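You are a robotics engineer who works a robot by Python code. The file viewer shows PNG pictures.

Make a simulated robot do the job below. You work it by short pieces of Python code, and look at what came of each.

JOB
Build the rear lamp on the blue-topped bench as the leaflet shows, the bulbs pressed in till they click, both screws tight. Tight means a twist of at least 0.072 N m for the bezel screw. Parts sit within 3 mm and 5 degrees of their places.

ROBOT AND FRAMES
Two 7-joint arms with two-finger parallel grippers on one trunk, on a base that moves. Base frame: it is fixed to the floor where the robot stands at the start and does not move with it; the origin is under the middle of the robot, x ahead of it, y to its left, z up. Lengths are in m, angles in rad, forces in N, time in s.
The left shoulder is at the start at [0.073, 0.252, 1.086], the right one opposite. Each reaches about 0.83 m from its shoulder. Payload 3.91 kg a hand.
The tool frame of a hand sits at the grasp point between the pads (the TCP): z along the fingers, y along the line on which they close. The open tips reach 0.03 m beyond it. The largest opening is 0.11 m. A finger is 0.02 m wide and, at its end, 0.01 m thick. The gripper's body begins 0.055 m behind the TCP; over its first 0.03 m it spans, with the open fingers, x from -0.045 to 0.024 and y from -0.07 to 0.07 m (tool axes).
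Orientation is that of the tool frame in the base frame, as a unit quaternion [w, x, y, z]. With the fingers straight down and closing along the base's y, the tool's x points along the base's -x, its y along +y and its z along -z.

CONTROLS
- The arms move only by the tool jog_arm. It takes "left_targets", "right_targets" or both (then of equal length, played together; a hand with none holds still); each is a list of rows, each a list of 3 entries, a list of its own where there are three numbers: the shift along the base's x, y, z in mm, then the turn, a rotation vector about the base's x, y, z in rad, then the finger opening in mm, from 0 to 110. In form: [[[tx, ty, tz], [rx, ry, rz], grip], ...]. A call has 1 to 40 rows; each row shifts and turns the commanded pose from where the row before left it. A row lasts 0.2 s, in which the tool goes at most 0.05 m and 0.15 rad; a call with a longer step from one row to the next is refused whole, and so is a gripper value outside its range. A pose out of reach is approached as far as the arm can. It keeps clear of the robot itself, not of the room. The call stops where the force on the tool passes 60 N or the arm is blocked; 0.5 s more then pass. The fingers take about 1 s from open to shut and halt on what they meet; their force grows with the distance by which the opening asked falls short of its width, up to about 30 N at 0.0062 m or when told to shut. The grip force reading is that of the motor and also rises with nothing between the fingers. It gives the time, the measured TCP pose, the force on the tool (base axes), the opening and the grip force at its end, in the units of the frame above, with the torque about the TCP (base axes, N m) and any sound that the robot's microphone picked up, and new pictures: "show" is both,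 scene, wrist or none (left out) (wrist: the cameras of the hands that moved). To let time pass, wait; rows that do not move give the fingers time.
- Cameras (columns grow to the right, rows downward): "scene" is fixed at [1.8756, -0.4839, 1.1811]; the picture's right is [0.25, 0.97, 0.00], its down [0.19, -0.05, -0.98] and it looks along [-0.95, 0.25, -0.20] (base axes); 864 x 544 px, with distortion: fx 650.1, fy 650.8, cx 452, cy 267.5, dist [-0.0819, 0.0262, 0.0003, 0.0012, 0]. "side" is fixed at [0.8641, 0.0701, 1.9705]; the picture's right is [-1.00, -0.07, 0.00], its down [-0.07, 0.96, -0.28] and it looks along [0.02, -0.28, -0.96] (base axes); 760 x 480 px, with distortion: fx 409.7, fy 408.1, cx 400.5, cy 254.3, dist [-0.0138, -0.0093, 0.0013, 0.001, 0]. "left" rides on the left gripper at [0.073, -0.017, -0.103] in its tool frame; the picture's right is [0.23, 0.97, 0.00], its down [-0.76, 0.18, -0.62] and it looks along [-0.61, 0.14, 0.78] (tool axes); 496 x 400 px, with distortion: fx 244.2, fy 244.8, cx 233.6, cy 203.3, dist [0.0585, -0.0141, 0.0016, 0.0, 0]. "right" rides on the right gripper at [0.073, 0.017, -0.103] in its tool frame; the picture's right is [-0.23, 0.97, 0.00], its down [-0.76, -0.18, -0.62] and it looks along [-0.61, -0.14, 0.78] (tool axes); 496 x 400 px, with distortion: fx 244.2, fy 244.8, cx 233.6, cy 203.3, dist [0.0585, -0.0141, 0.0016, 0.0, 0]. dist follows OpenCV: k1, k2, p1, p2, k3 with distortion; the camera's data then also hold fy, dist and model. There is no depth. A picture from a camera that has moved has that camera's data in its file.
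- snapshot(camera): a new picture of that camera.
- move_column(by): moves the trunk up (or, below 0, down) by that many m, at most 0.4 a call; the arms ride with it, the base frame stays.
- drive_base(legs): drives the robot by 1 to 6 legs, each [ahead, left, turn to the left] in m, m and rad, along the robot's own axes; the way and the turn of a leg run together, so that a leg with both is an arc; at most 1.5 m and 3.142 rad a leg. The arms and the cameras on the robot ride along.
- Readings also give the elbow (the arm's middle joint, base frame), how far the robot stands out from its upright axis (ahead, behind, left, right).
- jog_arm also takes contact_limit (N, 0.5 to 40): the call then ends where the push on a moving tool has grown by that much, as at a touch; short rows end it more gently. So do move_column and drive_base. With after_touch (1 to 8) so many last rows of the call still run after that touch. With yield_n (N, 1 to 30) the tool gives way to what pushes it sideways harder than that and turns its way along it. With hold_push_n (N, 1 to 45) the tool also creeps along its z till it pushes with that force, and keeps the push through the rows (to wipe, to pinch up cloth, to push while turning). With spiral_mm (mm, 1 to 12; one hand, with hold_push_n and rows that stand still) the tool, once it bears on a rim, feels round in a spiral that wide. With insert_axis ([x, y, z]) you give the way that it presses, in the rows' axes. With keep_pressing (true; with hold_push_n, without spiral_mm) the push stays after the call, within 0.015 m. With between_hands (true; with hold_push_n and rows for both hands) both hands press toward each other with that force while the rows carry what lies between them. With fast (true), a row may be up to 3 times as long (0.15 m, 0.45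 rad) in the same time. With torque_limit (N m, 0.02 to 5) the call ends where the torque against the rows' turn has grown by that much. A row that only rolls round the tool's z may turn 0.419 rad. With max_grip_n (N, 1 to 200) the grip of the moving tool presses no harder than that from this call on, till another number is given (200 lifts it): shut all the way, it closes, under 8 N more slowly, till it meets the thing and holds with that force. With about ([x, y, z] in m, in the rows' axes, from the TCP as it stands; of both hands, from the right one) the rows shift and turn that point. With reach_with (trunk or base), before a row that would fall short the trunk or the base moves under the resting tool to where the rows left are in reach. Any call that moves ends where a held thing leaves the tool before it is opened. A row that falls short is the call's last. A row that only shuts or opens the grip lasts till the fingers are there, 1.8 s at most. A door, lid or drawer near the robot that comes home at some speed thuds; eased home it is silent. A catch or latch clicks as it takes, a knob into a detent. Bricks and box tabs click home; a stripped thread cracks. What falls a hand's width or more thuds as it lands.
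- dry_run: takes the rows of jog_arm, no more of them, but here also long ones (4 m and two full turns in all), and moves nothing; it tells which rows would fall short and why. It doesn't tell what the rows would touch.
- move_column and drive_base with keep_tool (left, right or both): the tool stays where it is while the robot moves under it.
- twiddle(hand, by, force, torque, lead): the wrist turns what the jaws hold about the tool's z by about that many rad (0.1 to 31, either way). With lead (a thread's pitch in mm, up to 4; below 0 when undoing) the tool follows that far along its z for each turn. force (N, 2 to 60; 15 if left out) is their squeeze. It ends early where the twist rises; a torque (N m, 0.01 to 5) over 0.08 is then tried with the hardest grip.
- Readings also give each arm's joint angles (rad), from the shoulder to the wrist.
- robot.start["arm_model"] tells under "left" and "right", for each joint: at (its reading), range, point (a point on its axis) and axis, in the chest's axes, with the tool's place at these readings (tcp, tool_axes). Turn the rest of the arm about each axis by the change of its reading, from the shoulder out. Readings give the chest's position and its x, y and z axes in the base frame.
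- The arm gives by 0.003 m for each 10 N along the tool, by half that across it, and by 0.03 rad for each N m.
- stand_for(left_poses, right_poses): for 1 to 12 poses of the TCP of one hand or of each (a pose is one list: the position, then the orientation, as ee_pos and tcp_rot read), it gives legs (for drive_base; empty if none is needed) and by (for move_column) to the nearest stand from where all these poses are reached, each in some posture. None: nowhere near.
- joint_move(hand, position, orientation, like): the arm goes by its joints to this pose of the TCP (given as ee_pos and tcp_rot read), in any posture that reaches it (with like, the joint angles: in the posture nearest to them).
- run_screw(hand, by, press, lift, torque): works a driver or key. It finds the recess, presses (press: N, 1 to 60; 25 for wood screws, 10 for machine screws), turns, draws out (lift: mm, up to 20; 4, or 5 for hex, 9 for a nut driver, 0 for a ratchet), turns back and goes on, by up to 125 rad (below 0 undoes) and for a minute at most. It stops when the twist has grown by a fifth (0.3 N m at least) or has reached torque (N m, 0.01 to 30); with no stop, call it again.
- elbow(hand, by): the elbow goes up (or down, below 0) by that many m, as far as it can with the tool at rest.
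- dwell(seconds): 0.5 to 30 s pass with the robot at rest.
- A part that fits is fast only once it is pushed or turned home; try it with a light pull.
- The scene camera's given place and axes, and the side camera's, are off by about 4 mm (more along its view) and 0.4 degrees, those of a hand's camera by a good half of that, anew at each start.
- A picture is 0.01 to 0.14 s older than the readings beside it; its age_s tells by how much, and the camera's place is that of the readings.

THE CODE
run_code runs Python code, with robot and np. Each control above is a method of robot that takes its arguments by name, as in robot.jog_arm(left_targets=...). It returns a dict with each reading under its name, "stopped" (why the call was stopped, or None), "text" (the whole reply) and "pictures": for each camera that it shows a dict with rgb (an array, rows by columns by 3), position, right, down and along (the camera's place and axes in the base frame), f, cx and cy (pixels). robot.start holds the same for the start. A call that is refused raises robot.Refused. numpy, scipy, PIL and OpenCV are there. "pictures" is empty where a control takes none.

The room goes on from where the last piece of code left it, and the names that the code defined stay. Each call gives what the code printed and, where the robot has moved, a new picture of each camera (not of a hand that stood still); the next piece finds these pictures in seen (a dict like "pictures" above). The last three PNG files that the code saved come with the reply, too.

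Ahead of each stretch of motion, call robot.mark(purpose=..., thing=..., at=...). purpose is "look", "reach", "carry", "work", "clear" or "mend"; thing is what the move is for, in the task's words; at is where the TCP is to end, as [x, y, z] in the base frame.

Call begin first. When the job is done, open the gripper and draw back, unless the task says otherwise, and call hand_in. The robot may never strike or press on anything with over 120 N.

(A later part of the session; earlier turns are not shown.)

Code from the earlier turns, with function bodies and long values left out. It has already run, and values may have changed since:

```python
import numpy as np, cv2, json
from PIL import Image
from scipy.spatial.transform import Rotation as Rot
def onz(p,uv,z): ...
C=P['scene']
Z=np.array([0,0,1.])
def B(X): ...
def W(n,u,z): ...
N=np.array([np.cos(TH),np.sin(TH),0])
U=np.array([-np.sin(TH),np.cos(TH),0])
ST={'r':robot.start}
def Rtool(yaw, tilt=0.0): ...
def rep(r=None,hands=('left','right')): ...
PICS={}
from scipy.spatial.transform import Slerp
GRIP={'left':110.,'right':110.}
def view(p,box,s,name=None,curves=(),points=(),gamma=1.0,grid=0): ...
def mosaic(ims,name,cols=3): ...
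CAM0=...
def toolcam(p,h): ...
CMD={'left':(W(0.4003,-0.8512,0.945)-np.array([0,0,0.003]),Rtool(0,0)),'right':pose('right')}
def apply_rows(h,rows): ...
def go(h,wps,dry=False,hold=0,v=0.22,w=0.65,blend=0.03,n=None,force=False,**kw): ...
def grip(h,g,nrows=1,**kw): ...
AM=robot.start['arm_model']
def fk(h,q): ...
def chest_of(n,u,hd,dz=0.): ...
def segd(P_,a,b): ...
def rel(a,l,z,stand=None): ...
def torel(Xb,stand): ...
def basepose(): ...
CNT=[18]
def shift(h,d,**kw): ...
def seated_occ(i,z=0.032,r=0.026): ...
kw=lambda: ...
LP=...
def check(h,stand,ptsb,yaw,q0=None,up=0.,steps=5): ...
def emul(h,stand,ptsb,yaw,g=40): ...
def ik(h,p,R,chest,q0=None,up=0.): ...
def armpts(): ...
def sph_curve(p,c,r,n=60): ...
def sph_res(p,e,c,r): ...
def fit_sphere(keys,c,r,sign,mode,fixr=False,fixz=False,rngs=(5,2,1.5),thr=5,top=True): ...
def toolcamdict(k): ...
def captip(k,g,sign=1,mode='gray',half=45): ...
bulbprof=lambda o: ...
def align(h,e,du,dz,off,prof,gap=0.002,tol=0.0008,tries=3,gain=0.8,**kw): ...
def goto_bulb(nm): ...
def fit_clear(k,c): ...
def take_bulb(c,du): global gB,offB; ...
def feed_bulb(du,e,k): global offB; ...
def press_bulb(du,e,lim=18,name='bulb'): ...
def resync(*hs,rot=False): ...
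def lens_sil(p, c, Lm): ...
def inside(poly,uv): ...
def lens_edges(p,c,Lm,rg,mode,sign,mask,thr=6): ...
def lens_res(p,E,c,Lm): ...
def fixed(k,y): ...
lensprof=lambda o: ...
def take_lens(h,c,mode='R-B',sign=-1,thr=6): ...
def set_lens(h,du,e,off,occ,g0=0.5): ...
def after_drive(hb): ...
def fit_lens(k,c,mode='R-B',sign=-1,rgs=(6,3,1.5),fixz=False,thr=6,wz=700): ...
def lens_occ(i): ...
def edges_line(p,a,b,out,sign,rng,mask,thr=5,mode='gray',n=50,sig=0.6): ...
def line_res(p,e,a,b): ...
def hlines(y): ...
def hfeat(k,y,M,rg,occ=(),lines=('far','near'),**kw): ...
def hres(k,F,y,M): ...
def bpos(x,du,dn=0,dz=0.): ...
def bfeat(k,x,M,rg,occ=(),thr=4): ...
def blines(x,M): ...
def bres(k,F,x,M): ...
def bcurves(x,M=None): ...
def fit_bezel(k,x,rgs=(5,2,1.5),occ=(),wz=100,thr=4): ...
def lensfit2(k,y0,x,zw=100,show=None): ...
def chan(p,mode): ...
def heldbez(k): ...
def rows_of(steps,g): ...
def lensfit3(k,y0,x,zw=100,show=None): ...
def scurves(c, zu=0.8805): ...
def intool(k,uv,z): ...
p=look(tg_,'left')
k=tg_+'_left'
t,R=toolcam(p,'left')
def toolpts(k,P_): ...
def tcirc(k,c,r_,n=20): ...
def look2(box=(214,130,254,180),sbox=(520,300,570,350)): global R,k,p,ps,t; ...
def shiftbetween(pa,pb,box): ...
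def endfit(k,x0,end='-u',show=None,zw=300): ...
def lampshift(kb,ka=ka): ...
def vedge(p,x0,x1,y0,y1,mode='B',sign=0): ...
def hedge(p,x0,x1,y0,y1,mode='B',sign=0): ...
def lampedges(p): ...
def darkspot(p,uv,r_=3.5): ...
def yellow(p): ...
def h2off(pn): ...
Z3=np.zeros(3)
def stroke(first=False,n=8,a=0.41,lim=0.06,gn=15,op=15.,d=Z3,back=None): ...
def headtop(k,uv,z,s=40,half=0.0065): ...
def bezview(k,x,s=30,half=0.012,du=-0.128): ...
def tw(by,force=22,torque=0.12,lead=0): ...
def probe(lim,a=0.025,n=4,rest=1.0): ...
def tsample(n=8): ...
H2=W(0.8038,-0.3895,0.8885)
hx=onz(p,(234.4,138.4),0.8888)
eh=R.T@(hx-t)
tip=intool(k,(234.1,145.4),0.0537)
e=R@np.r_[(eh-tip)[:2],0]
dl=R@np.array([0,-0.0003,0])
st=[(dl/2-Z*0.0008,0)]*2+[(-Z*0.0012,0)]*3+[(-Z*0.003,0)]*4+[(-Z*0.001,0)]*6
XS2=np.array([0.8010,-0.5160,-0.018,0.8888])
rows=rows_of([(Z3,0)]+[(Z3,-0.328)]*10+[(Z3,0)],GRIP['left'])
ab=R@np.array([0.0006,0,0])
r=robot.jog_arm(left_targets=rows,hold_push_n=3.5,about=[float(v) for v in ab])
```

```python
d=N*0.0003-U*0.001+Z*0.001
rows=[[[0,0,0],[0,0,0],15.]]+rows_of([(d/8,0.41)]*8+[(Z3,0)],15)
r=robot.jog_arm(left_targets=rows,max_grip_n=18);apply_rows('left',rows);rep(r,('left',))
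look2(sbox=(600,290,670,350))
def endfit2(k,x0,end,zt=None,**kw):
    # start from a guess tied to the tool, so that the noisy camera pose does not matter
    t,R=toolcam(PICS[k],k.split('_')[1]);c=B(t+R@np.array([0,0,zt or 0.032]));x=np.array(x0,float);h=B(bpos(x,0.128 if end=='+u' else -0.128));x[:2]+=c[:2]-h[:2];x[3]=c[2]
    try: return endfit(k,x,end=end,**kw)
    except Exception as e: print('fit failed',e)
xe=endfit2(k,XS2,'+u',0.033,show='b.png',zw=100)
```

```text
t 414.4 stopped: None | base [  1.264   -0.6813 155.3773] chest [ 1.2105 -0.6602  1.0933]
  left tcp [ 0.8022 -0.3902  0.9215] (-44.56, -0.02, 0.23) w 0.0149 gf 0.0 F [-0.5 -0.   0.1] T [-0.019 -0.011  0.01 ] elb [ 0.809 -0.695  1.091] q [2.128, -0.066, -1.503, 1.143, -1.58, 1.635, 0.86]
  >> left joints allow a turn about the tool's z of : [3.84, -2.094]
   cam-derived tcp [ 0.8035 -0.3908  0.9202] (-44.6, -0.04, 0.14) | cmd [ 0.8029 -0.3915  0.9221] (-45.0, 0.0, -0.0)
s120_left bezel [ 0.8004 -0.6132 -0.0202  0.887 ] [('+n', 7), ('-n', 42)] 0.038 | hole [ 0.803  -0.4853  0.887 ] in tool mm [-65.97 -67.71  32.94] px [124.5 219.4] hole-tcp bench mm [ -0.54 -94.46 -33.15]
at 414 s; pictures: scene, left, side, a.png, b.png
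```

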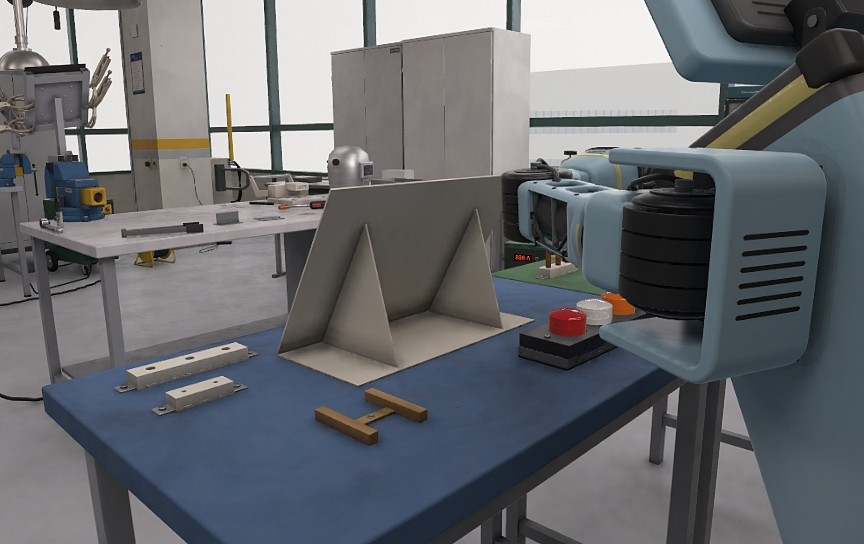

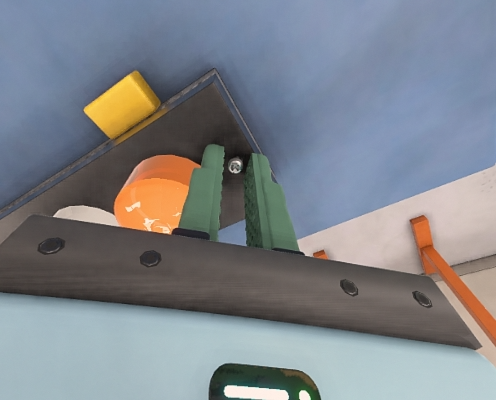

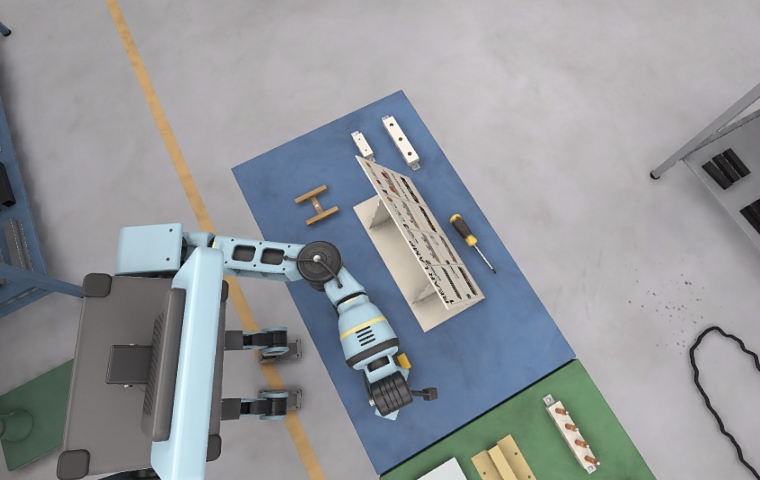

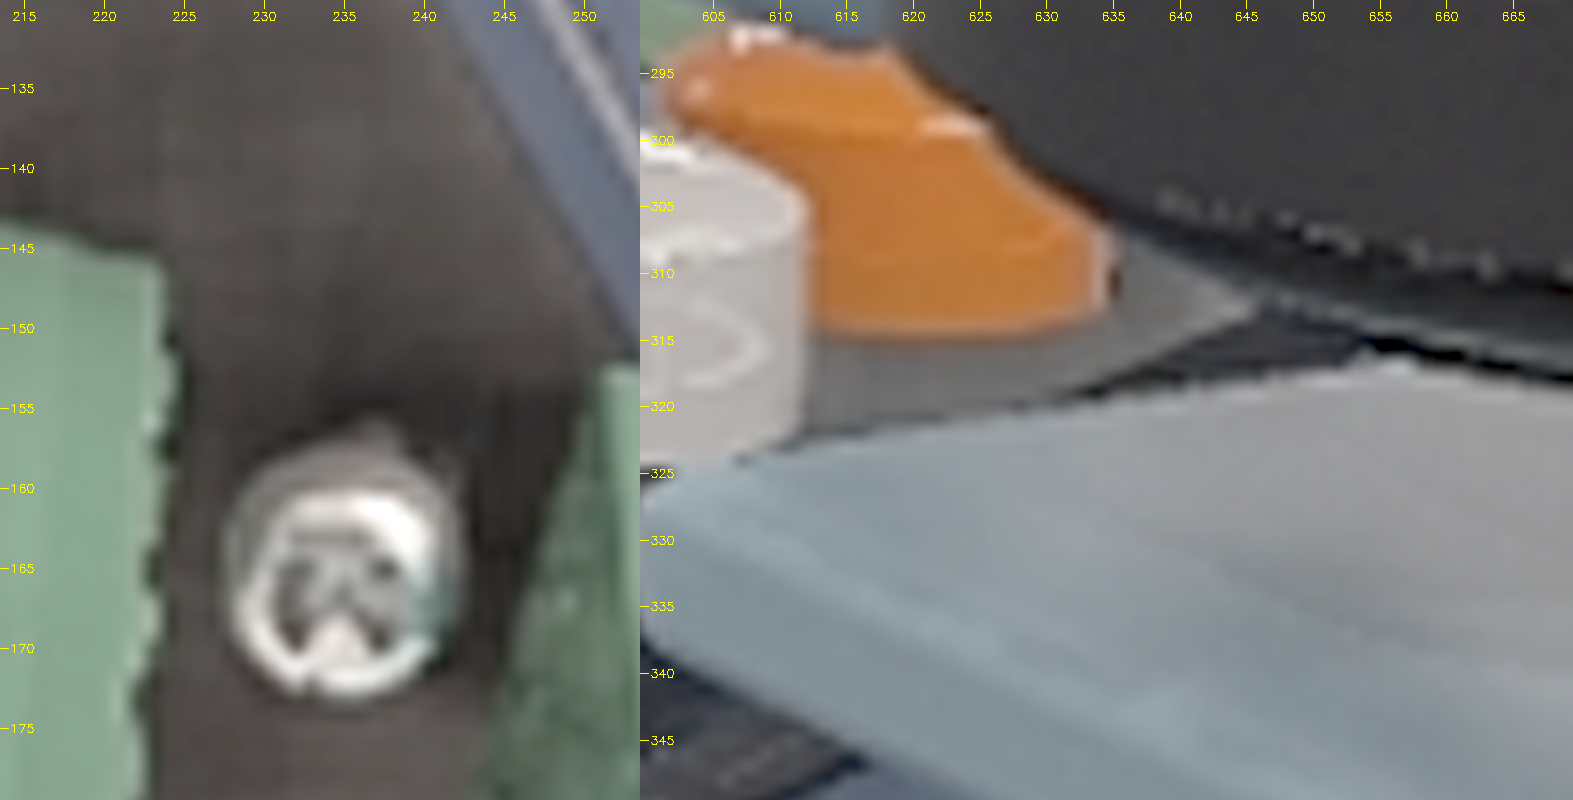

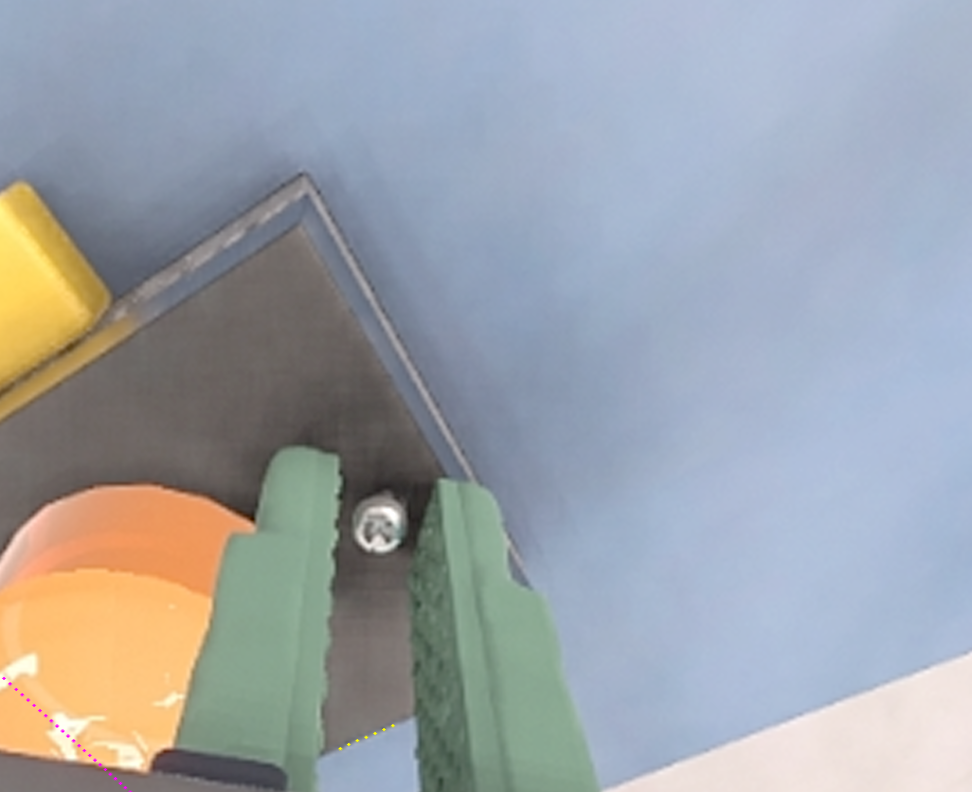

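```python
K_b0=k
d=R@np.array([0.0002,0.0006,0]);d[2]=0
rows=[[[float(v) for v in d*1000],[0,0,0],0.],[[0,0,0],[0,0,0],0.]]+rows_of([(Z3,-0.41)]*8,0)
r=robot.jog_arm(left_targets=rows,max_grip_n=18);apply_rows('left',rows);rep(r,('left',))
look2(sbox=(600,290,670,350));K_b1=k
```

```text
t 417.3 stopped: None | base [  1.2639  -0.6812 155.3773] chest [ 1.2105 -0.6602  1.0933]
  left tcp [ 0.8032 -0.3902  0.9204] (126.87, -0.21, -0.15) w 0.0078 gf 20.9 F [ 0.4 -1.4 -1.2] T [-0.091 -0.012 -0.04 ] elb [ 0.813 -0.697  1.093] q [2.128, -0.07, -1.508, 1.138, -1.576, 1.634, -2.431]
  >> left joints allow a turn about the tool's z of : [0.524, -5.411]
   cam-derived tcp [ 0.8045 -0.3901  0.9199] (126.95, -0.25, -0.16) | cmd [ 0.8032 -0.3909  0.9221] (127.07, 0.0, -0.0)
at 417 s; pictures: scene, left, side, a.png
```

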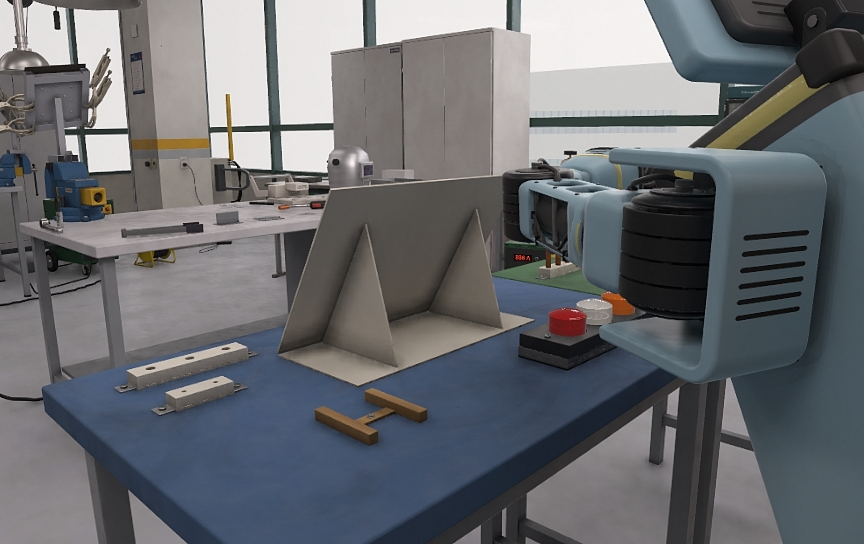

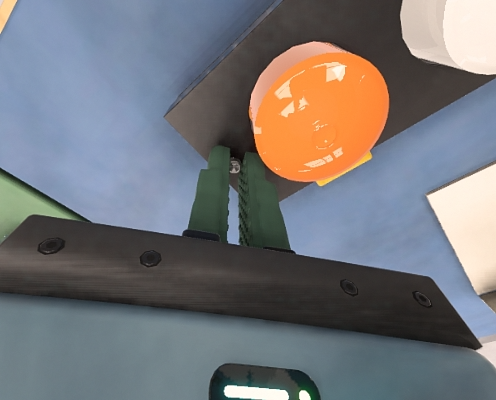

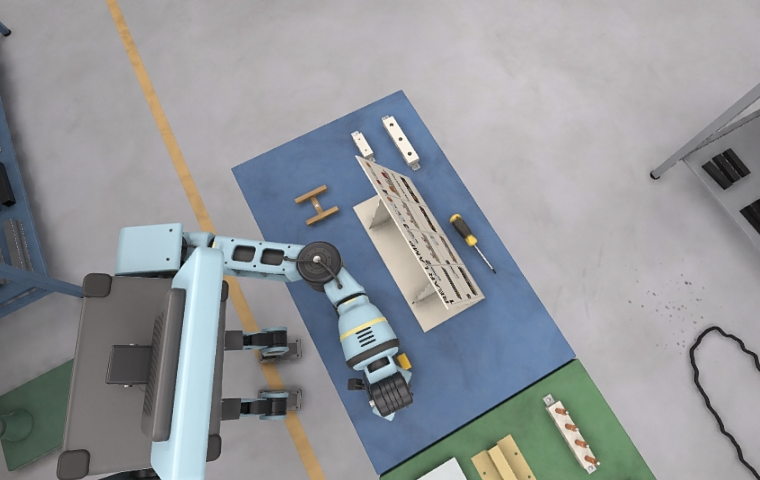

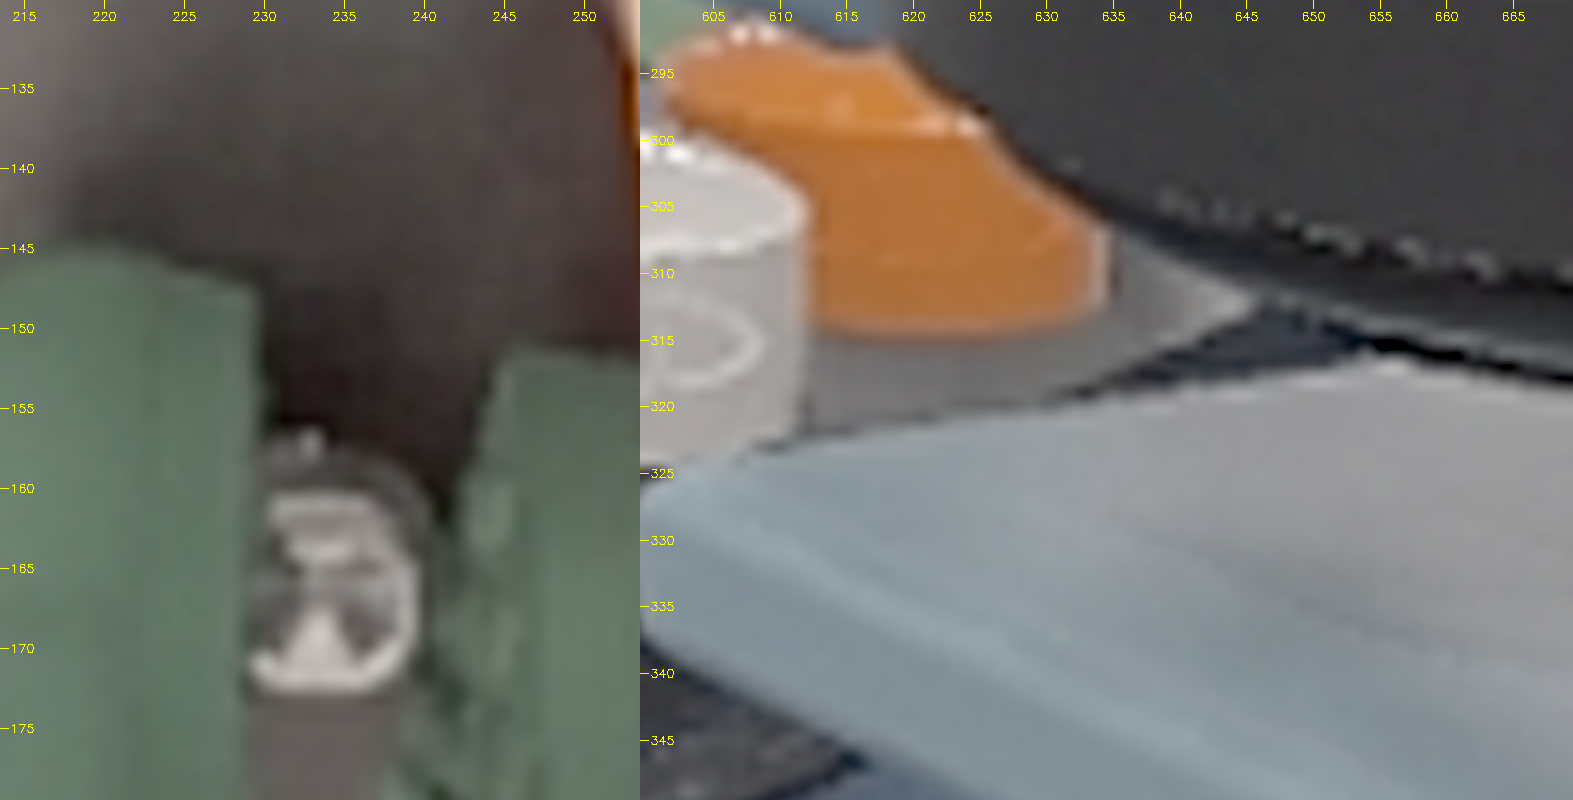

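```python
rows=[[[0,0,0],[0,0,0],15.]]+rows_of([(Z3,0.41)]*8+[(Z3,0)],15)+[[[0,0,0],[0,0,0],0.]]+rows_of([(Z3,-0.41)]*8+[(Z3,0)]*3,0)
r=robot.jog_arm(left_targets=rows,max_grip_n=18);apply_rows('left',rows);rep(r,('left',))
look2(sbox=(600,290,670,350));K_b2=k
ims=[]
for kk in('s119_left',K_b1,K_b2):
    x_=endfit2(kk,XS2,'+u',0.032,zw=10);ims.append(bezview(kk,x_,s=19,du=0.128))
mosaic(ims,'b.png',3)
```

```text
t 422.7 stopped: None | base [  1.2639  -0.6812 155.3773] chest [ 1.2105 -0.6598  1.0933]
  left tcp [ 0.8018 -0.3908  0.9209] (127.57, 0.25, -0.07) w 0.0078 gf 22.3 F [0.1 1.8 0.5] T [ 0.07  -0.021 -0.01 ] elb [ 0.811 -0.697  1.089] q [2.126, -0.063, -1.504, 1.15, -1.583, 1.632, -2.416]
  >> left_mean force : [-0.4, 1.77, 0.26]
  >> right_mean force : [0.31, -0.12, 0.09]
  >> left joints allow a turn about the tool's z of : [0.524, -5.411]
   cam-derived tcp [ 0.8027 -0.3913  0.9195] (127.58, 0.14, -0.12) | cmd [ 0.8032 -0.3909  0.9221] (127.07, 0.0, -0.0)
s119_left bezel [ 0.801  -0.5178 -0.0189  0.8887] [('+n', 28), ('-n', 27), ('+u', 33)] 0.051 | hole [ 0.8034 -0.3898  0.8887] in tool mm [-0.17 -1.06 32.39] px [231.8 161.5] hole-tcp bench mm [  0.83   0.67 -32.39]
s121_left bezel [ 0.8031 -0.5175 -0.0188  0.8885] [('+n', 26), ('-n', 27), ('+u', 34)] 0.043 | hole [ 0.8055 -0.3895  0.8885] in tool mm [-0.02 -1.1  31.47] px [231.7 162.1] hole-tcp bench mm [  1.02   0.62 -31.46]
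s122_left bezel [ 0.8019 -0.5182 -0.0117  0.8884] [('+n', 27), ('-n', 26), ('+u', 33)] 0.052 | hole [ 0.8034 -0.3902  0.8884] in tool mm [-0.3  -1.12 31.11] px [231.6 162.7] hole-tcp bench mm [  0.71   1.02 -31.11]
at 423 s; pictures: scene, side, a.png, b.png
```

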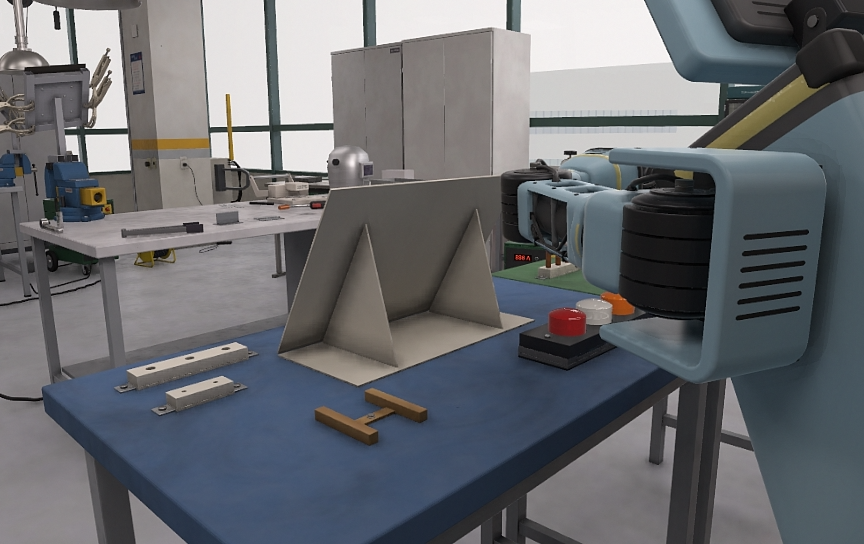

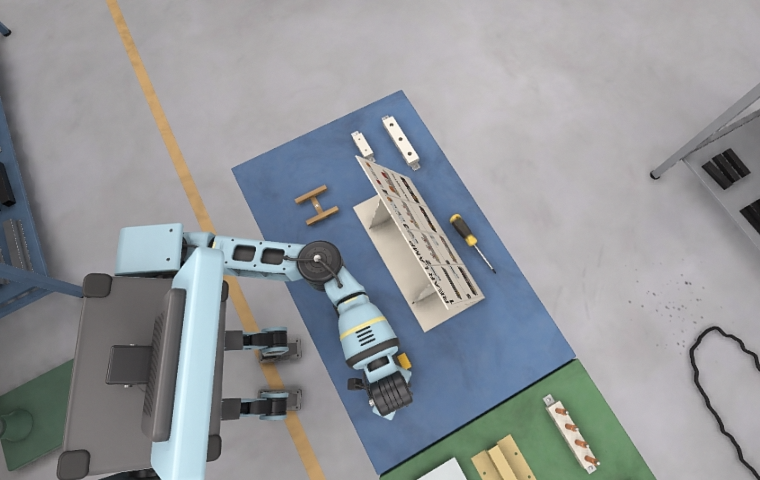

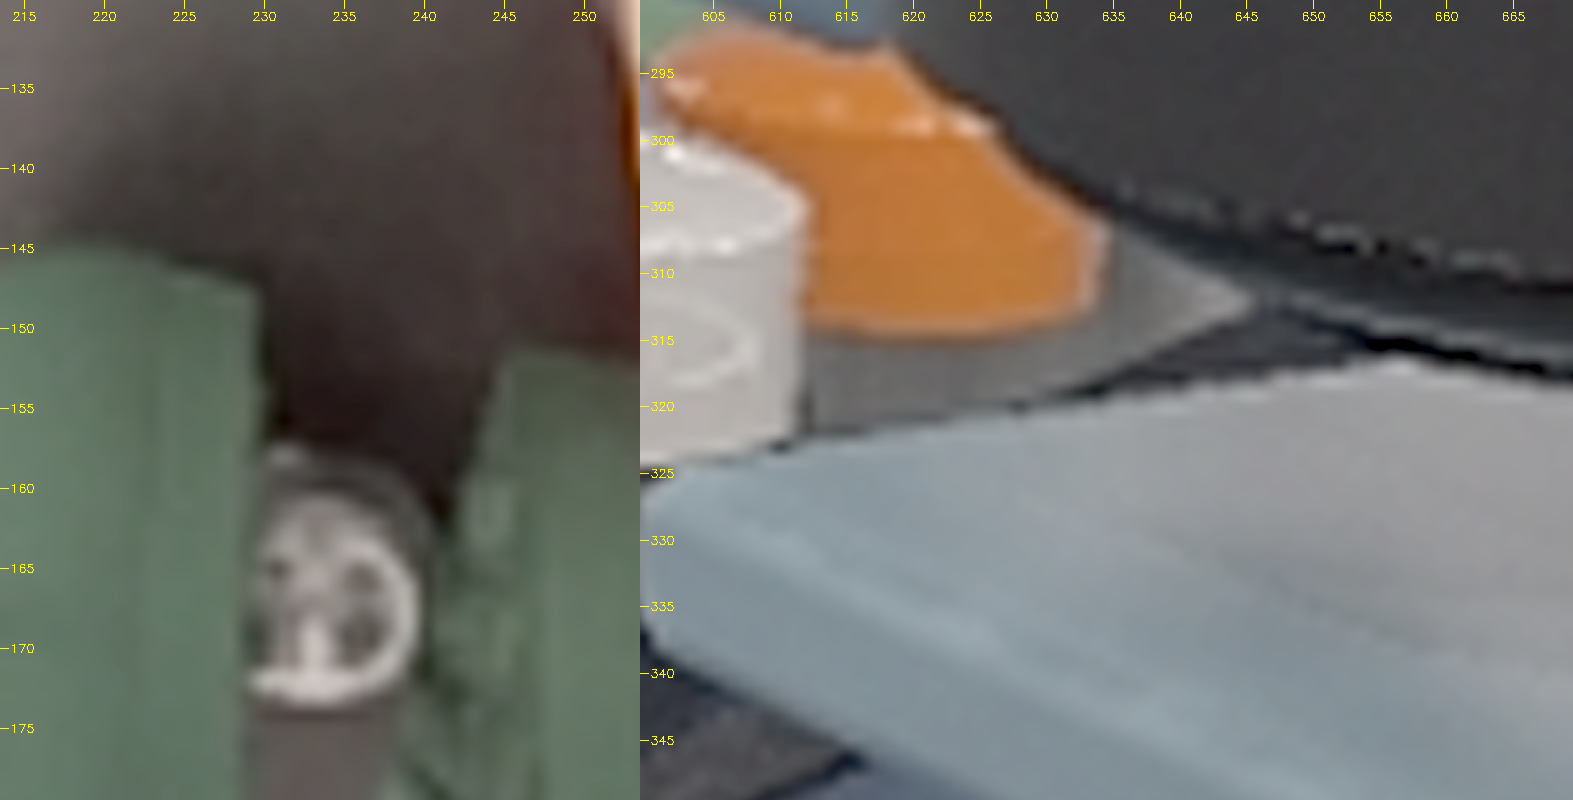

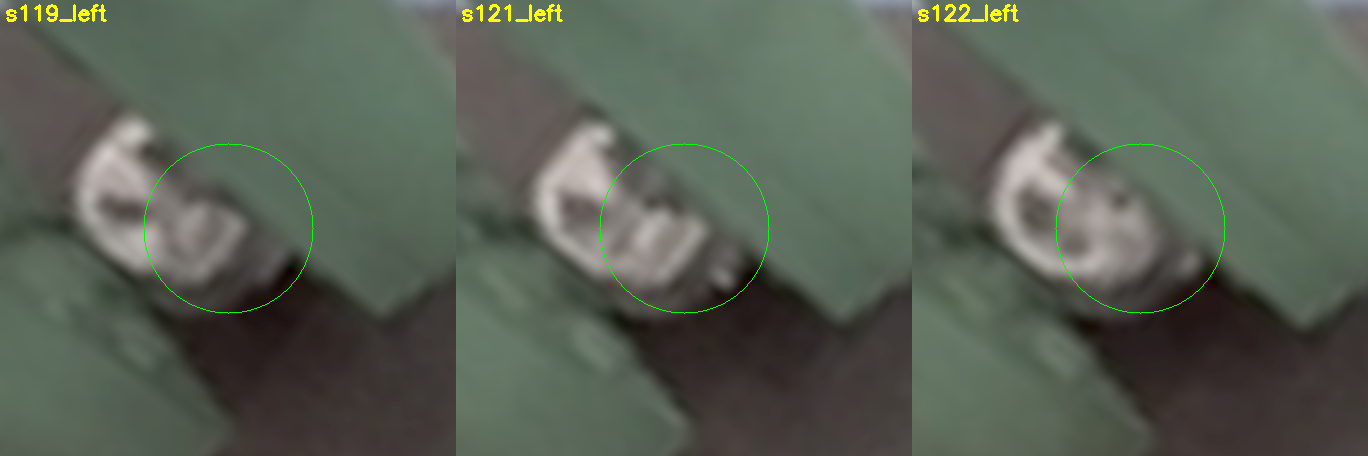

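```python
pn=robot.snapshot(camera='side')['pictures']['side']
view(pn,(435,200,515,285),11,'a.png',grid=10,gamma=0.8)
view(pn,(0,0,760,480),1.6,'b.png',curves=[np.array([W(n_,u_,0) for n_ in np.arange(-0.5,2.01,0.25) for u_ in np.arange(-2.25,0.1,0.25)])],points=[W(1.313,-1.424,0),W(0.98,-1.55,0),W(0.15,-0.8,0),W(0.335,-1.205,0),W(0.935,-1.205,0)])
Image.fromarray(C['rgb']).save('c.png')
print([k_ for k_ in PICS if not k_.endswith(('scene','side'))][:30])
```

```text
['s0_right', 's0_left', 's1_right', 's1_left', 's2_left', 's3_left', 's4_left', 's4_right', 's5_left', 's6_left', 's7_left', 's8_left', 's9_left', 's9_right', 's10_left', 's10_right', 's11_left', 's11_right', 's12_left', 's12_right', 's13_left', 's13_right', 's14_left', 's15_left', 's16_right', 's16_left', 's17_right', 's17_left', 's19_right', 's20_right']
at 423 s; pictures: a.png, b.png, c.png
```

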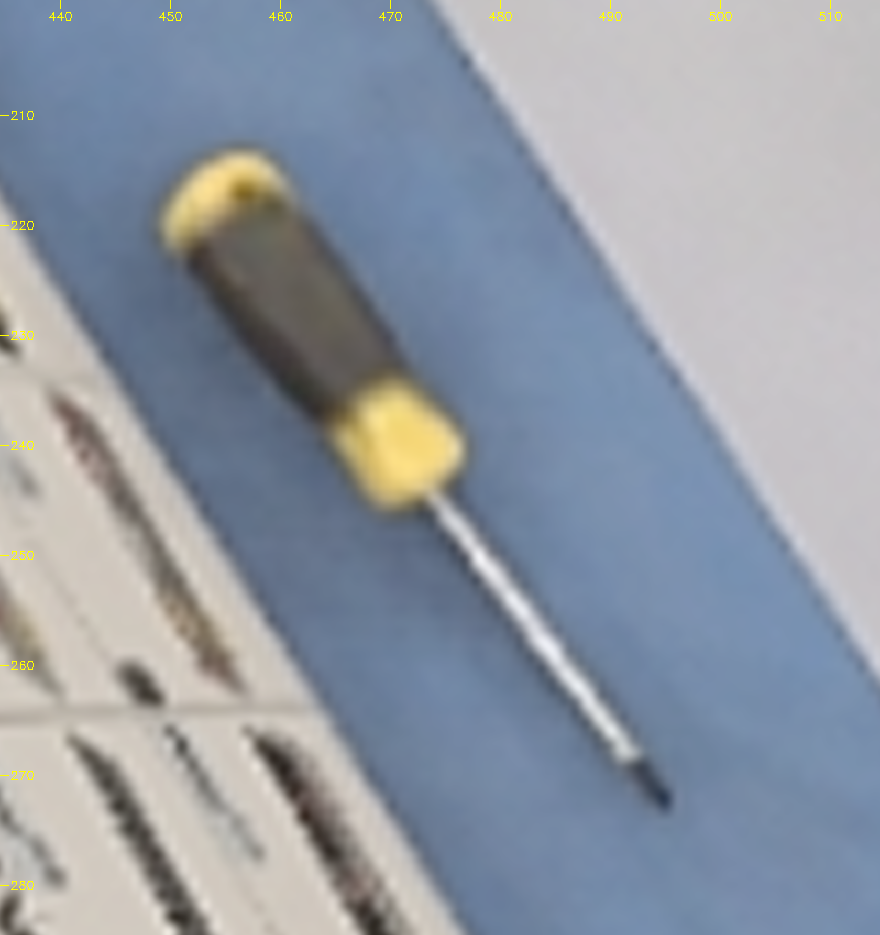

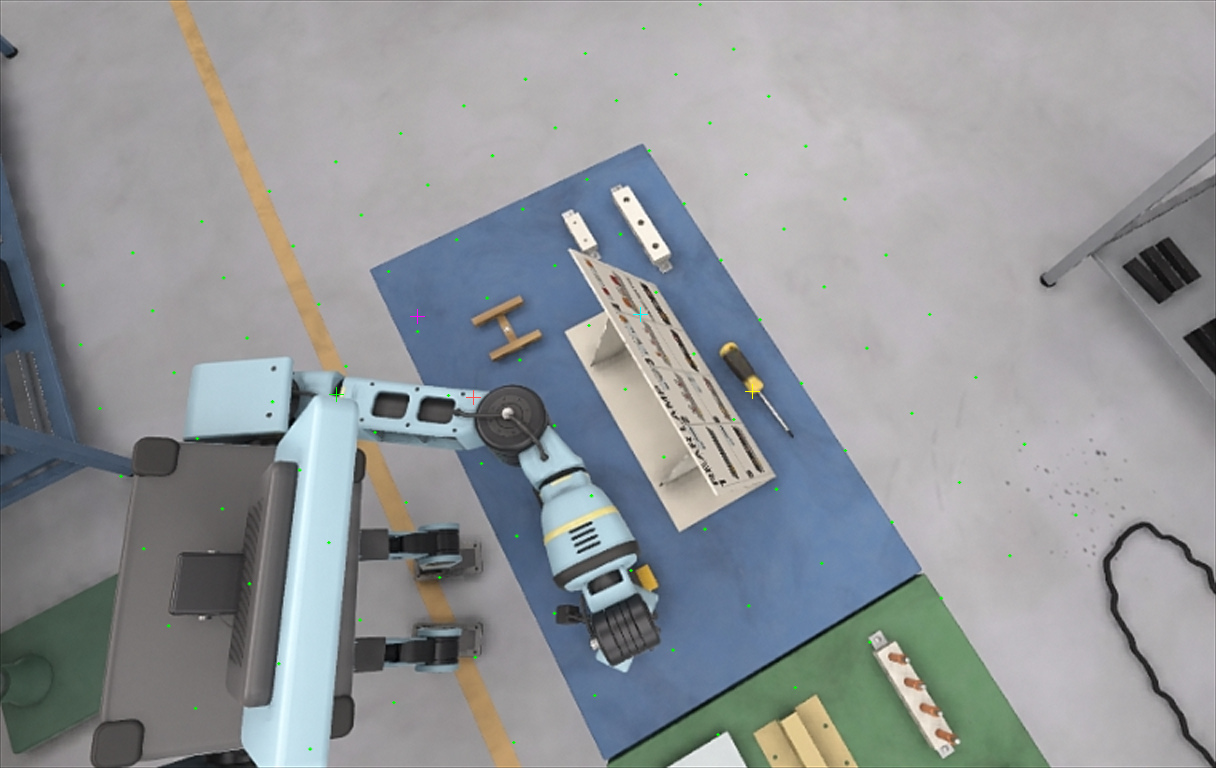

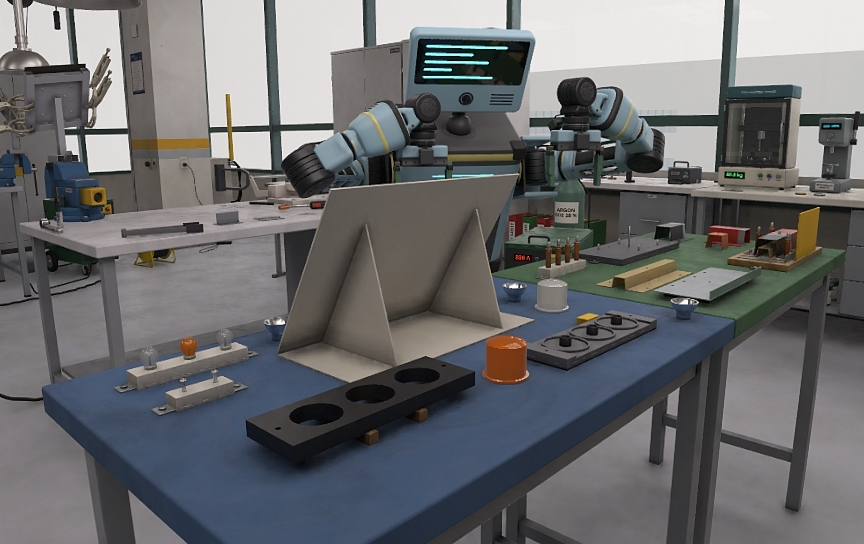

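```python
for nm,uv,z in(('butt',(453.3,215),0.867),('cap end',(455.8,219.8),0.867),('grip end',(467.3,236),0.867),('handle end',(473,243.8),0.867),('tip',(495,273),0.867),('tip low',(495,273),0.856),('w1',(449.3,220.5),0.867),('w2',(459.5,215.3),0.867),('w3',(467.3,244.8),0.867),('w4',(476.8,240),0.867),
               ('grey table leg',(654,176),0),('rack leg',(84,294),0),('rack top',(0,180),0.85),('green stand',(98,348),0.02),('cable',(715,326),0),('chair leg',(9,34),0)):
    print(nm,B(onz(pn,uv,z)))
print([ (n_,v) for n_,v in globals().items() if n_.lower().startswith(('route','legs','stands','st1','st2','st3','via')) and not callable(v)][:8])
print(ST['r']['stands out'], ST['r']['trunk travel left (down, up)'])
J=fk('left',AM['left']['at'])[2];print(np.linalg.norm(J[3]-J[1]),np.linalg.norm(J[5]-J[3]),np.linalg.norm(fk('left',AM['left']['at'])[0]-J[5]))
```

```text
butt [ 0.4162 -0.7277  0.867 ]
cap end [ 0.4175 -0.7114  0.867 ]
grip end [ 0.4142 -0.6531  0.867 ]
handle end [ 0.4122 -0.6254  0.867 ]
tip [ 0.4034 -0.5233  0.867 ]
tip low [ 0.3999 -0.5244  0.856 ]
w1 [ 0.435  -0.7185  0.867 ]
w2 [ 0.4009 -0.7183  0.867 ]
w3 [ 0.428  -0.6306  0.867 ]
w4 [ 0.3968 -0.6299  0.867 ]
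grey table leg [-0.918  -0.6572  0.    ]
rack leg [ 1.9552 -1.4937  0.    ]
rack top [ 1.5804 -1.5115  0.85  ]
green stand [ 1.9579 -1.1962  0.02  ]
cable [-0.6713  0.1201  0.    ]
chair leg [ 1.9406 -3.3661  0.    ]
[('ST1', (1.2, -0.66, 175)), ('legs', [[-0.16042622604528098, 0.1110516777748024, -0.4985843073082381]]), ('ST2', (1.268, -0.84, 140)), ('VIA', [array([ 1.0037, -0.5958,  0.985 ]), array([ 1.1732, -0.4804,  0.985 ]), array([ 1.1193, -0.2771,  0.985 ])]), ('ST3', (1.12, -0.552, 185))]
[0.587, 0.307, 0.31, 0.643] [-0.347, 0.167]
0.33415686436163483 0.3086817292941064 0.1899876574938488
at 423 s; pictures: none, as the robot has not moved
```

```python
for uv in((298,341),(298,358),(298,392),(298,410)):
    X=B(onz(pn,uv,0.03));print('foot',np.round(torel(X,basepose()),3))
def Rax(x,z):
    z=np.array(z,float)/np.linalg.norm(z);x=np.array(x,float);x=x-z*(x@z);x/=np.linalg.norm(x);return np.stack([x,np.cross(z,x),z],1)
def az(a): return np.cos(np.radians(a))*N+np.sin(np.radians(a))*U
def chk(h,stand,poses,q0,dz=0.,up=0.,steps=3,pr=True):
    ch=chest_of(*stand,dz);q=np.array(q0,float);out=[]
    seq=[poses[0]]
    for (p0,R0),(p1,R1) in zip(poses[:-1],poses[1:]):
        sl=Slerp([0,1],Rot.from_matrix([R0,R1]))
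        seq+=[(p0+(p1-p0)*s,sl(s).as_matrix()) for s in np.linspace(0,1,steps+1)[1:]]
    for p_,R_ in seq:
        q,er,J=ik(h,p_,R_,ch,q,up);Jb=np.array([B(j) for j in J]);pb=B(p_);zb=B(R_[:,2]);cam=B(p_+R_@CAM0[h][0])
        cl=min(segd(LP,Jb[1],Jb[3])-0.06,segd(LP,Jb[3],Jb[5])-0.065,segd(LP,Jb[5],pb-zb*0.055)-0.075,np.linalg.norm(LP-cam,axis=1).min()-0.03)
        out.append([*pb,er,cl,np.linalg.norm(Jb[5]-Jb[1]),*torel(Jb[5],stand),Jb[5][2],*q])
    out=np.array(out)
    if pr:
        for o in out: print('  tcp',o[:3].round(3),'err %.3f clr %.3f D %.3f'%tuple(o[3:6]),'wrist rel',o[6:9].round(2),'q',o[9:].round(2))
    return out
SF=(0.10,-0.53,-35.)
GP=W(0.413,-0.640,0.885)
for dz in(0.,0.12):
    print('dz',dz)
    HO=rel(0.40,0.04,1.06,SF);psi=SF[2]+110
    RA=Rax(Z,az(psi))
    Rmid=Rot.from_rotvec(Z*np.radians(80)).as_matrix()@Rtool(94.5,-30)
    o=chk('right',SF,[(GP,Rtool(94.5,0)),(GP+Z*0.06,Rtool(100,0)),((GP+HO)/2+Z*0.04,Rmid),(HO-az(psi)*0.016,RA)],[2.1,0.6,-1.3,2.0,-1.5,1.6,-2.6],dz)
    print(' left')
    o=chk('left',SF,[(HO+Z*0.058,Rtool(150,0)),(W(0.5,-0.5,1.16),Rtool(150,0)),(W(0.70,-0.39,1.12),Rtool(150,0)),(W(0.803,-0.39,1.068),Rtool(150,0)),(W(0.80,-0.52,1.12),Rtool(150,0)),(W(0.799,-0.646,1.066),Rtool(150,0))],[2.2,0.6,-1.3,2.0,-1.5,1.6,0],dz,steps=2)
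```

```text
foot [0.102 0.147]
foot [0.102 0.07 ]
foot [ 0.102 -0.08 ]
foot [ 0.102 -0.156]
dz 0.0
  tcp [ 0.413 -0.64   0.885] err 0.058 clr 0.019 D 0.365 wrist rel [0.24 0.07 1.07] q [ 2.23 -0.1  -1.71  2.12 -1.66  1.42 -3.02]
  tcp [ 0.413 -0.64   0.905] err 0.064 clr 0.029 D 0.360 wrist rel [0.24 0.07 1.09] q [ 2.22 -0.1  -1.64  2.14 -1.63  1.49 -3.02]
  tcp [ 0.413 -0.64   0.925] err 0.071 clr 0.039 D 0.357 wrist rel [0.23 0.07 1.11] q [ 2.2  -0.11 -1.56  2.15 -1.6   1.57 -3.02]
  tcp [ 0.413 -0.64   0.945] err 0.078 clr 0.049 D 0.356 wrist rel [0.22 0.07 1.13] q [ 2.17 -0.12 -1.46  2.16 -1.57  1.68 -3.02]
  tcp [ 0.419 -0.654  0.968] err 0.096 clr 0.062 D 0.304 wrist rel [0.23 0.01 1.06] q [ 2.97 -0.25 -2.1   2.35 -1.98  0.63 -3.02]
  tcp [ 0.426 -0.669  0.99 ] err 0.120 clr 0.076 D 0.330 wrist rel [ 0.3  -0.02  1.04] q [ 3.   -0.27 -2.39  2.25 -2.66  0.37 -3.01]
  tcp [ 0.432 -0.683  1.012] err 0.145 clr 0.087 D 0.347 wrist rel [ 0.31 -0.    1.02] q [ 3.01 -0.39 -2.43  2.19 -2.88  0.45 -3.03]
  tcp [ 0.437 -0.703  1.028] err 0.132 clr 0.093 D 0.256 wrist rel [ 0.2  -0.04  1.01] q [ 3.01 -0.41 -2.24  2.51 -2.89  1.18 -3.04]
  tcp [ 0.442 -0.723  1.044] err 0.144 clr 0.084 D 0.252 wrist rel [ 0.18 -0.03  1.02] q [ 3.02 -0.42 -2.12  2.52 -2.92  1.44 -3.05]
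  tcp [ 0.446 -0.742  1.06 ] err 0.169 clr 0.063 D 0.250 wrist rel [ 0.16 -0.02  1.03] q [ 3.03 -0.43 -2.02  2.53 -2.94  1.71 -3.05]
 left
  tcp [ 0.451 -0.727  1.118] err 0.000 clr 0.030 D 0.447 wrist rel [0.4  0.04 1.31] q [ 2.46  0.32 -1.28  1.79 -1.14  1.87  1.67]
  tcp [ 0.475 -0.613  1.139] err 0.000 clr 0.085 D 0.385 wrist rel [0.36 0.15 1.33] q [ 2.58  0.66 -1.29  2.04 -0.96  1.87  1.62]
  tcp [ 0.5  -0.5   1.16] err 0.000 clr 0.085 D 0.353 wrist rel [0.31 0.25 1.35] q [ 2.95  1.03 -1.58  2.17 -0.78  1.88  1.36]
  tcp [ 0.6   -0.445  1.14 ] err 0.002 clr 0.014 D 0.391 wrist rel [0.36 0.35 1.33] q [ 2.97  1.22 -1.76  2.02 -1.01  1.98  0.99]
  tcp [ 0.7  -0.39  1.12] err 0.003 clr 0.053 D 0.456 wrist rel [0.41 0.46 1.31] q [ 2.97  1.29 -1.91  1.76 -1.24  2.01  0.59]
  tcp [ 0.751 -0.39   1.094] err 0.001 clr 0.080 D 0.489 wrist rel [0.45 0.49 1.28] q [ 2.97  1.24 -2.07  1.6  -1.29  1.89  0.43]
  tcp [ 0.803 -0.39   1.068] err 0.000 clr 0.121 D 0.527 wrist rel [0.5  0.52 1.26] q [ 2.82  1.17 -2.03  1.41 -1.35  1.81  0.29]
  tcp [ 0.801 -0.455  1.094] err 0.000 clr 0.104 D 0.542 wrist rel [0.53 0.46 1.28] q [ 2.7   1.02 -1.87  1.33 -1.33  1.85  0.38]
  tcp [ 0.8  -0.52  1.12] err 0.000 clr 0.102 D 0.564 wrist rel [0.57 0.41 1.31] q [ 2.63  0.85 -1.75  1.19 -1.33  1.9   0.44]
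  tcp [ 0.8   -0.583  1.093] err 0.000 clr 0.061 D 0.575 wrist rel [0.6  0.36 1.28] q [ 2.51  0.72 -1.66  1.12 -1.37  1.86  0.5 ]
  tcp [ 0.799 -0.646  1.066] err 0.000 clr 0.018 D 0.593 wrist rel [0.64 0.31 1.26] q [ 2.41  0.56 -1.6   0.98 -1.43  1.82  0.52]
dz 0.12
  tcp [ 0.413 -0.64   0.885] err 0.039 clr 0.019 D 0.397 wrist rel [0.26 0.07 1.06] q [ 2.27 -0.23 -2.13  2.   -1.83  0.98 -3.01]
  tcp [ 0.413 -0.64   0.905] err 0.044 clr 0.029 D 0.387 wrist rel [0.26 0.06 1.08] q [ 2.3  -0.22 -2.1   2.04 -1.81  1.   -3.01]
  tcp [ 0.413 -0.64   0.925] err 0.049 clr 0.039 D 0.376 wrist rel [0.25 0.06 1.1 ] q [ 2.34 -0.21 -2.06  2.08 -1.8   1.02 -3.01]
  tcp [ 0.413 -0.64   0.945] err 0.055 clr 0.049 D 0.366 wrist rel [0.24 0.06 1.12] q [ 2.37 -0.2  -2.01  2.12 -1.78  1.05 -3.02]
  tcp [ 0.419 -0.654  0.968] err 0.043 clr 0.062 D 0.339 wrist rel [0.27 0.01 1.13] q [ 2.94 -0.41 -2.34  2.22 -2.1   0.37 -3.01]
  tcp [ 0.426 -0.669  0.99 ] err 0.048 clr 0.076 D 0.338 wrist rel [ 0.3  -0.01  1.13] q [ 2.98 -0.41 -2.44  2.22 -2.61  0.35 -3.01]
  tcp [ 0.432 -0.683  1.012] err 0.050 clr 0.087 D 0.328 wrist rel [ 0.29 -0.02  1.12] q [ 2.99 -0.42 -2.46  2.26 -2.88  0.5  -3.03]
  tcp [ 0.437 -0.703  1.028] err 0.062 clr 0.093 D 0.275 wrist rel [ 0.22 -0.04  1.12] q [ 2.99 -0.42 -2.31  2.45 -2.9   1.   -3.04]
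  tcp [ 0.442 -0.723  1.044] err 0.114 clr 0.084 D 0.254 wrist rel [ 0.18 -0.04  1.13] q [ 3.   -0.43 -2.18  2.52 -2.92  1.32 -3.05]
  tcp [ 0.446 -0.742  1.06 ] err 0.166 clr 0.063 D 0.251 wrist rel [ 0.17 -0.03  1.14] q [ 3.02 -0.45 -2.09  2.53 -2.94  1.59 -3.05]
 left
  tcp [ 0.451 -0.727  1.118] err 0.000 clr 0.081 D 0.402 wrist rel [0.4  0.04 1.31] q [ 2.27  0.37 -1.42  1.98 -1.35  1.7   1.72]
  tcp [ 0.475 -0.613  1.139] err 0.000 clr 0.095 D 0.324 wrist rel [0.36 0.15 1.33] q [ 2.35  0.73 -1.4   2.27 -1.21  1.7   1.68]
  tcp [ 0.5  -0.5   1.16] err 0.000 clr 0.085 D 0.276 wrist rel [0.31 0.25 1.35] q [ 2.66  1.14 -1.58  2.44 -1.05  1.7   1.42]
  tcp [ 0.6   -0.445  1.14 ] err 0.001 clr 0.014 D 0.330 wrist rel [0.36 0.36 1.33] q [ 2.97  1.35 -2.07  2.26 -1.22  1.73  0.97]
  tcp [ 0.7  -0.39  1.12] err 0.001 clr 0.053 D 0.410 wrist rel [0.41 0.46 1.31] q [ 2.97  1.43 -2.19  1.95 -1.38  1.75  0.59]
  tcp [ 0.751 -0.39   1.094] err 0.000 clr 0.080 D 0.454 wrist rel [0.45 0.49 1.28] q [ 2.7   1.37 -2.03  1.76 -1.44  1.67  0.46]
  tcp [ 0.803 -0.39   1.068] err 0.000 clr 0.121 D 0.501 wrist rel [0.5  0.52 1.26] q [ 2.38  1.29 -1.76  1.54 -1.5   1.64  0.33]
  tcp [ 0.801 -0.455  1.094] err 0.000 clr 0.104 D 0.510 wrist rel [0.53 0.46 1.28] q [ 2.38  1.14 -1.72  1.5  -1.46  1.68  0.44]
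  tcp [ 0.8  -0.52  1.12] err 0.000 clr 0.107 D 0.529 wrist rel [0.57 0.41 1.31] q [ 2.38  0.97 -1.68  1.4  -1.44  1.72  0.52]
  tcp [ 0.8   -0.583  1.093] err 0.000 clr 0.100 D 0.546 wrist rel [0.6  0.36 1.28] q [ 2.27  0.82 -1.61  1.3  -1.48  1.68  0.57]
  tcp [ 0.799 -0.646  1.066] err 0.000 clr 0.069 D 0.570 wrist rel [0.64 0.31 1.26] q [ 2.2   0.64 -1.58  1.15 -1.52  1.64  0.59]
at 423 s; pictures: none, as the robot has not moved
```

```python
pc=rel(0.37,0.20,1.06)
robot.mark(purpose='clear',thing='second bezel screw',at=[float(v) for v in pc+Z*0.12])
r=grip('left',15)
p0=CMD['left'][0]
r=go('left',[(p0+Z*0.025,None,None),(p0+Z*0.06,None,20),(pc,Rtool(basepose()[2]-20,0),52)],v=0.22,blend=0.02)
r=robot.move_column(by=0.12);rep(r)
resync(rot=True)
print(r['chest axes'],r['stands out'],r['trunk travel left (down, up)'],torel(B(r['chest position']),basepose()))
```

```text
t 423.3 stopped: None | base [  1.2639  -0.6814 155.3773] chest [ 1.2105 -0.6602  1.0933]
  left tcp [ 0.8021 -0.3903  0.9216] (127.57, 0.15, -0.21) w 0.0151 gf 0.1 F [ 0.3 -0.4  0.1] T [ 0.02  -0.025  0.01 ] elb [ 0.809 -0.698  1.091] q [2.128, -0.065, -1.504, 1.148, -1.583, 1.634, -2.417]
  >> left_mean force : [0.02, 0.86, -1.3]
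  >> right_mean force : [-0.39, -0.05, -0.26]
  >> left joints allow a turn about the tool's z of : [0.524, -5.411]
t 426.5 stopped: None | base [  1.264   -0.6813 155.3773] chest [ 1.2106 -0.6601  1.0938]
  left tcp [ 0.8445 -0.7094  1.0587] (135.44, 0.24, -0.09) w 0.0516 gf 0.0 F [-0.3 -0.1  0.6] T [ 0.004 -0.05   0.01 ] elb [ 0.787 -0.998  1.151] q [2.372, 0.853, -1.288, 2.21, -1.134, 1.838, -2.051]
  >> left joints allow a turn about the tool's z of : [1.047, -5.236]
t 428.6 stopped: None | base [  1.2638  -0.6813 155.3773] chest [ 1.2427 -0.6753  1.2165]
  left tcp [ 0.8454 -0.7067  1.1774] (135.44, 0.25, -0.2) w 0.0516 gf 0.1 F [-0.5 -0.8  0.6] T [ 0.014  0.003 -0.01 ] elb [ 0.8   -0.981  1.229] q [1.902, 0.759, -1.059, 2.101, -1.276, 2.005, -2.08]
  right tcp [ 1.0794 -0.2133  1.1175] (151.62, 0.23, 0.11) w 0.1003 gf 0.1 F [-0.9 -0.5 -0.1] T [-0.022 -0.034  0.   ] elb [ 1.337 -0.106  1.176] q [1.452, 1.213, -0.731, 2.178, -1.443, 2.004, -2.147]
[[-0.9412, -0.1379, -0.3086], [0.1449, -0.9894, 0.0], [-0.3053, -0.0447, 0.9512]] [0.418, 0.28, 0.537, 0.634] [-0.467, 0.047] (np.float64(0.021699711953307263), np.float64(0.003329039072087896))
at 429 s; pictures: scene, right, left, side
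```

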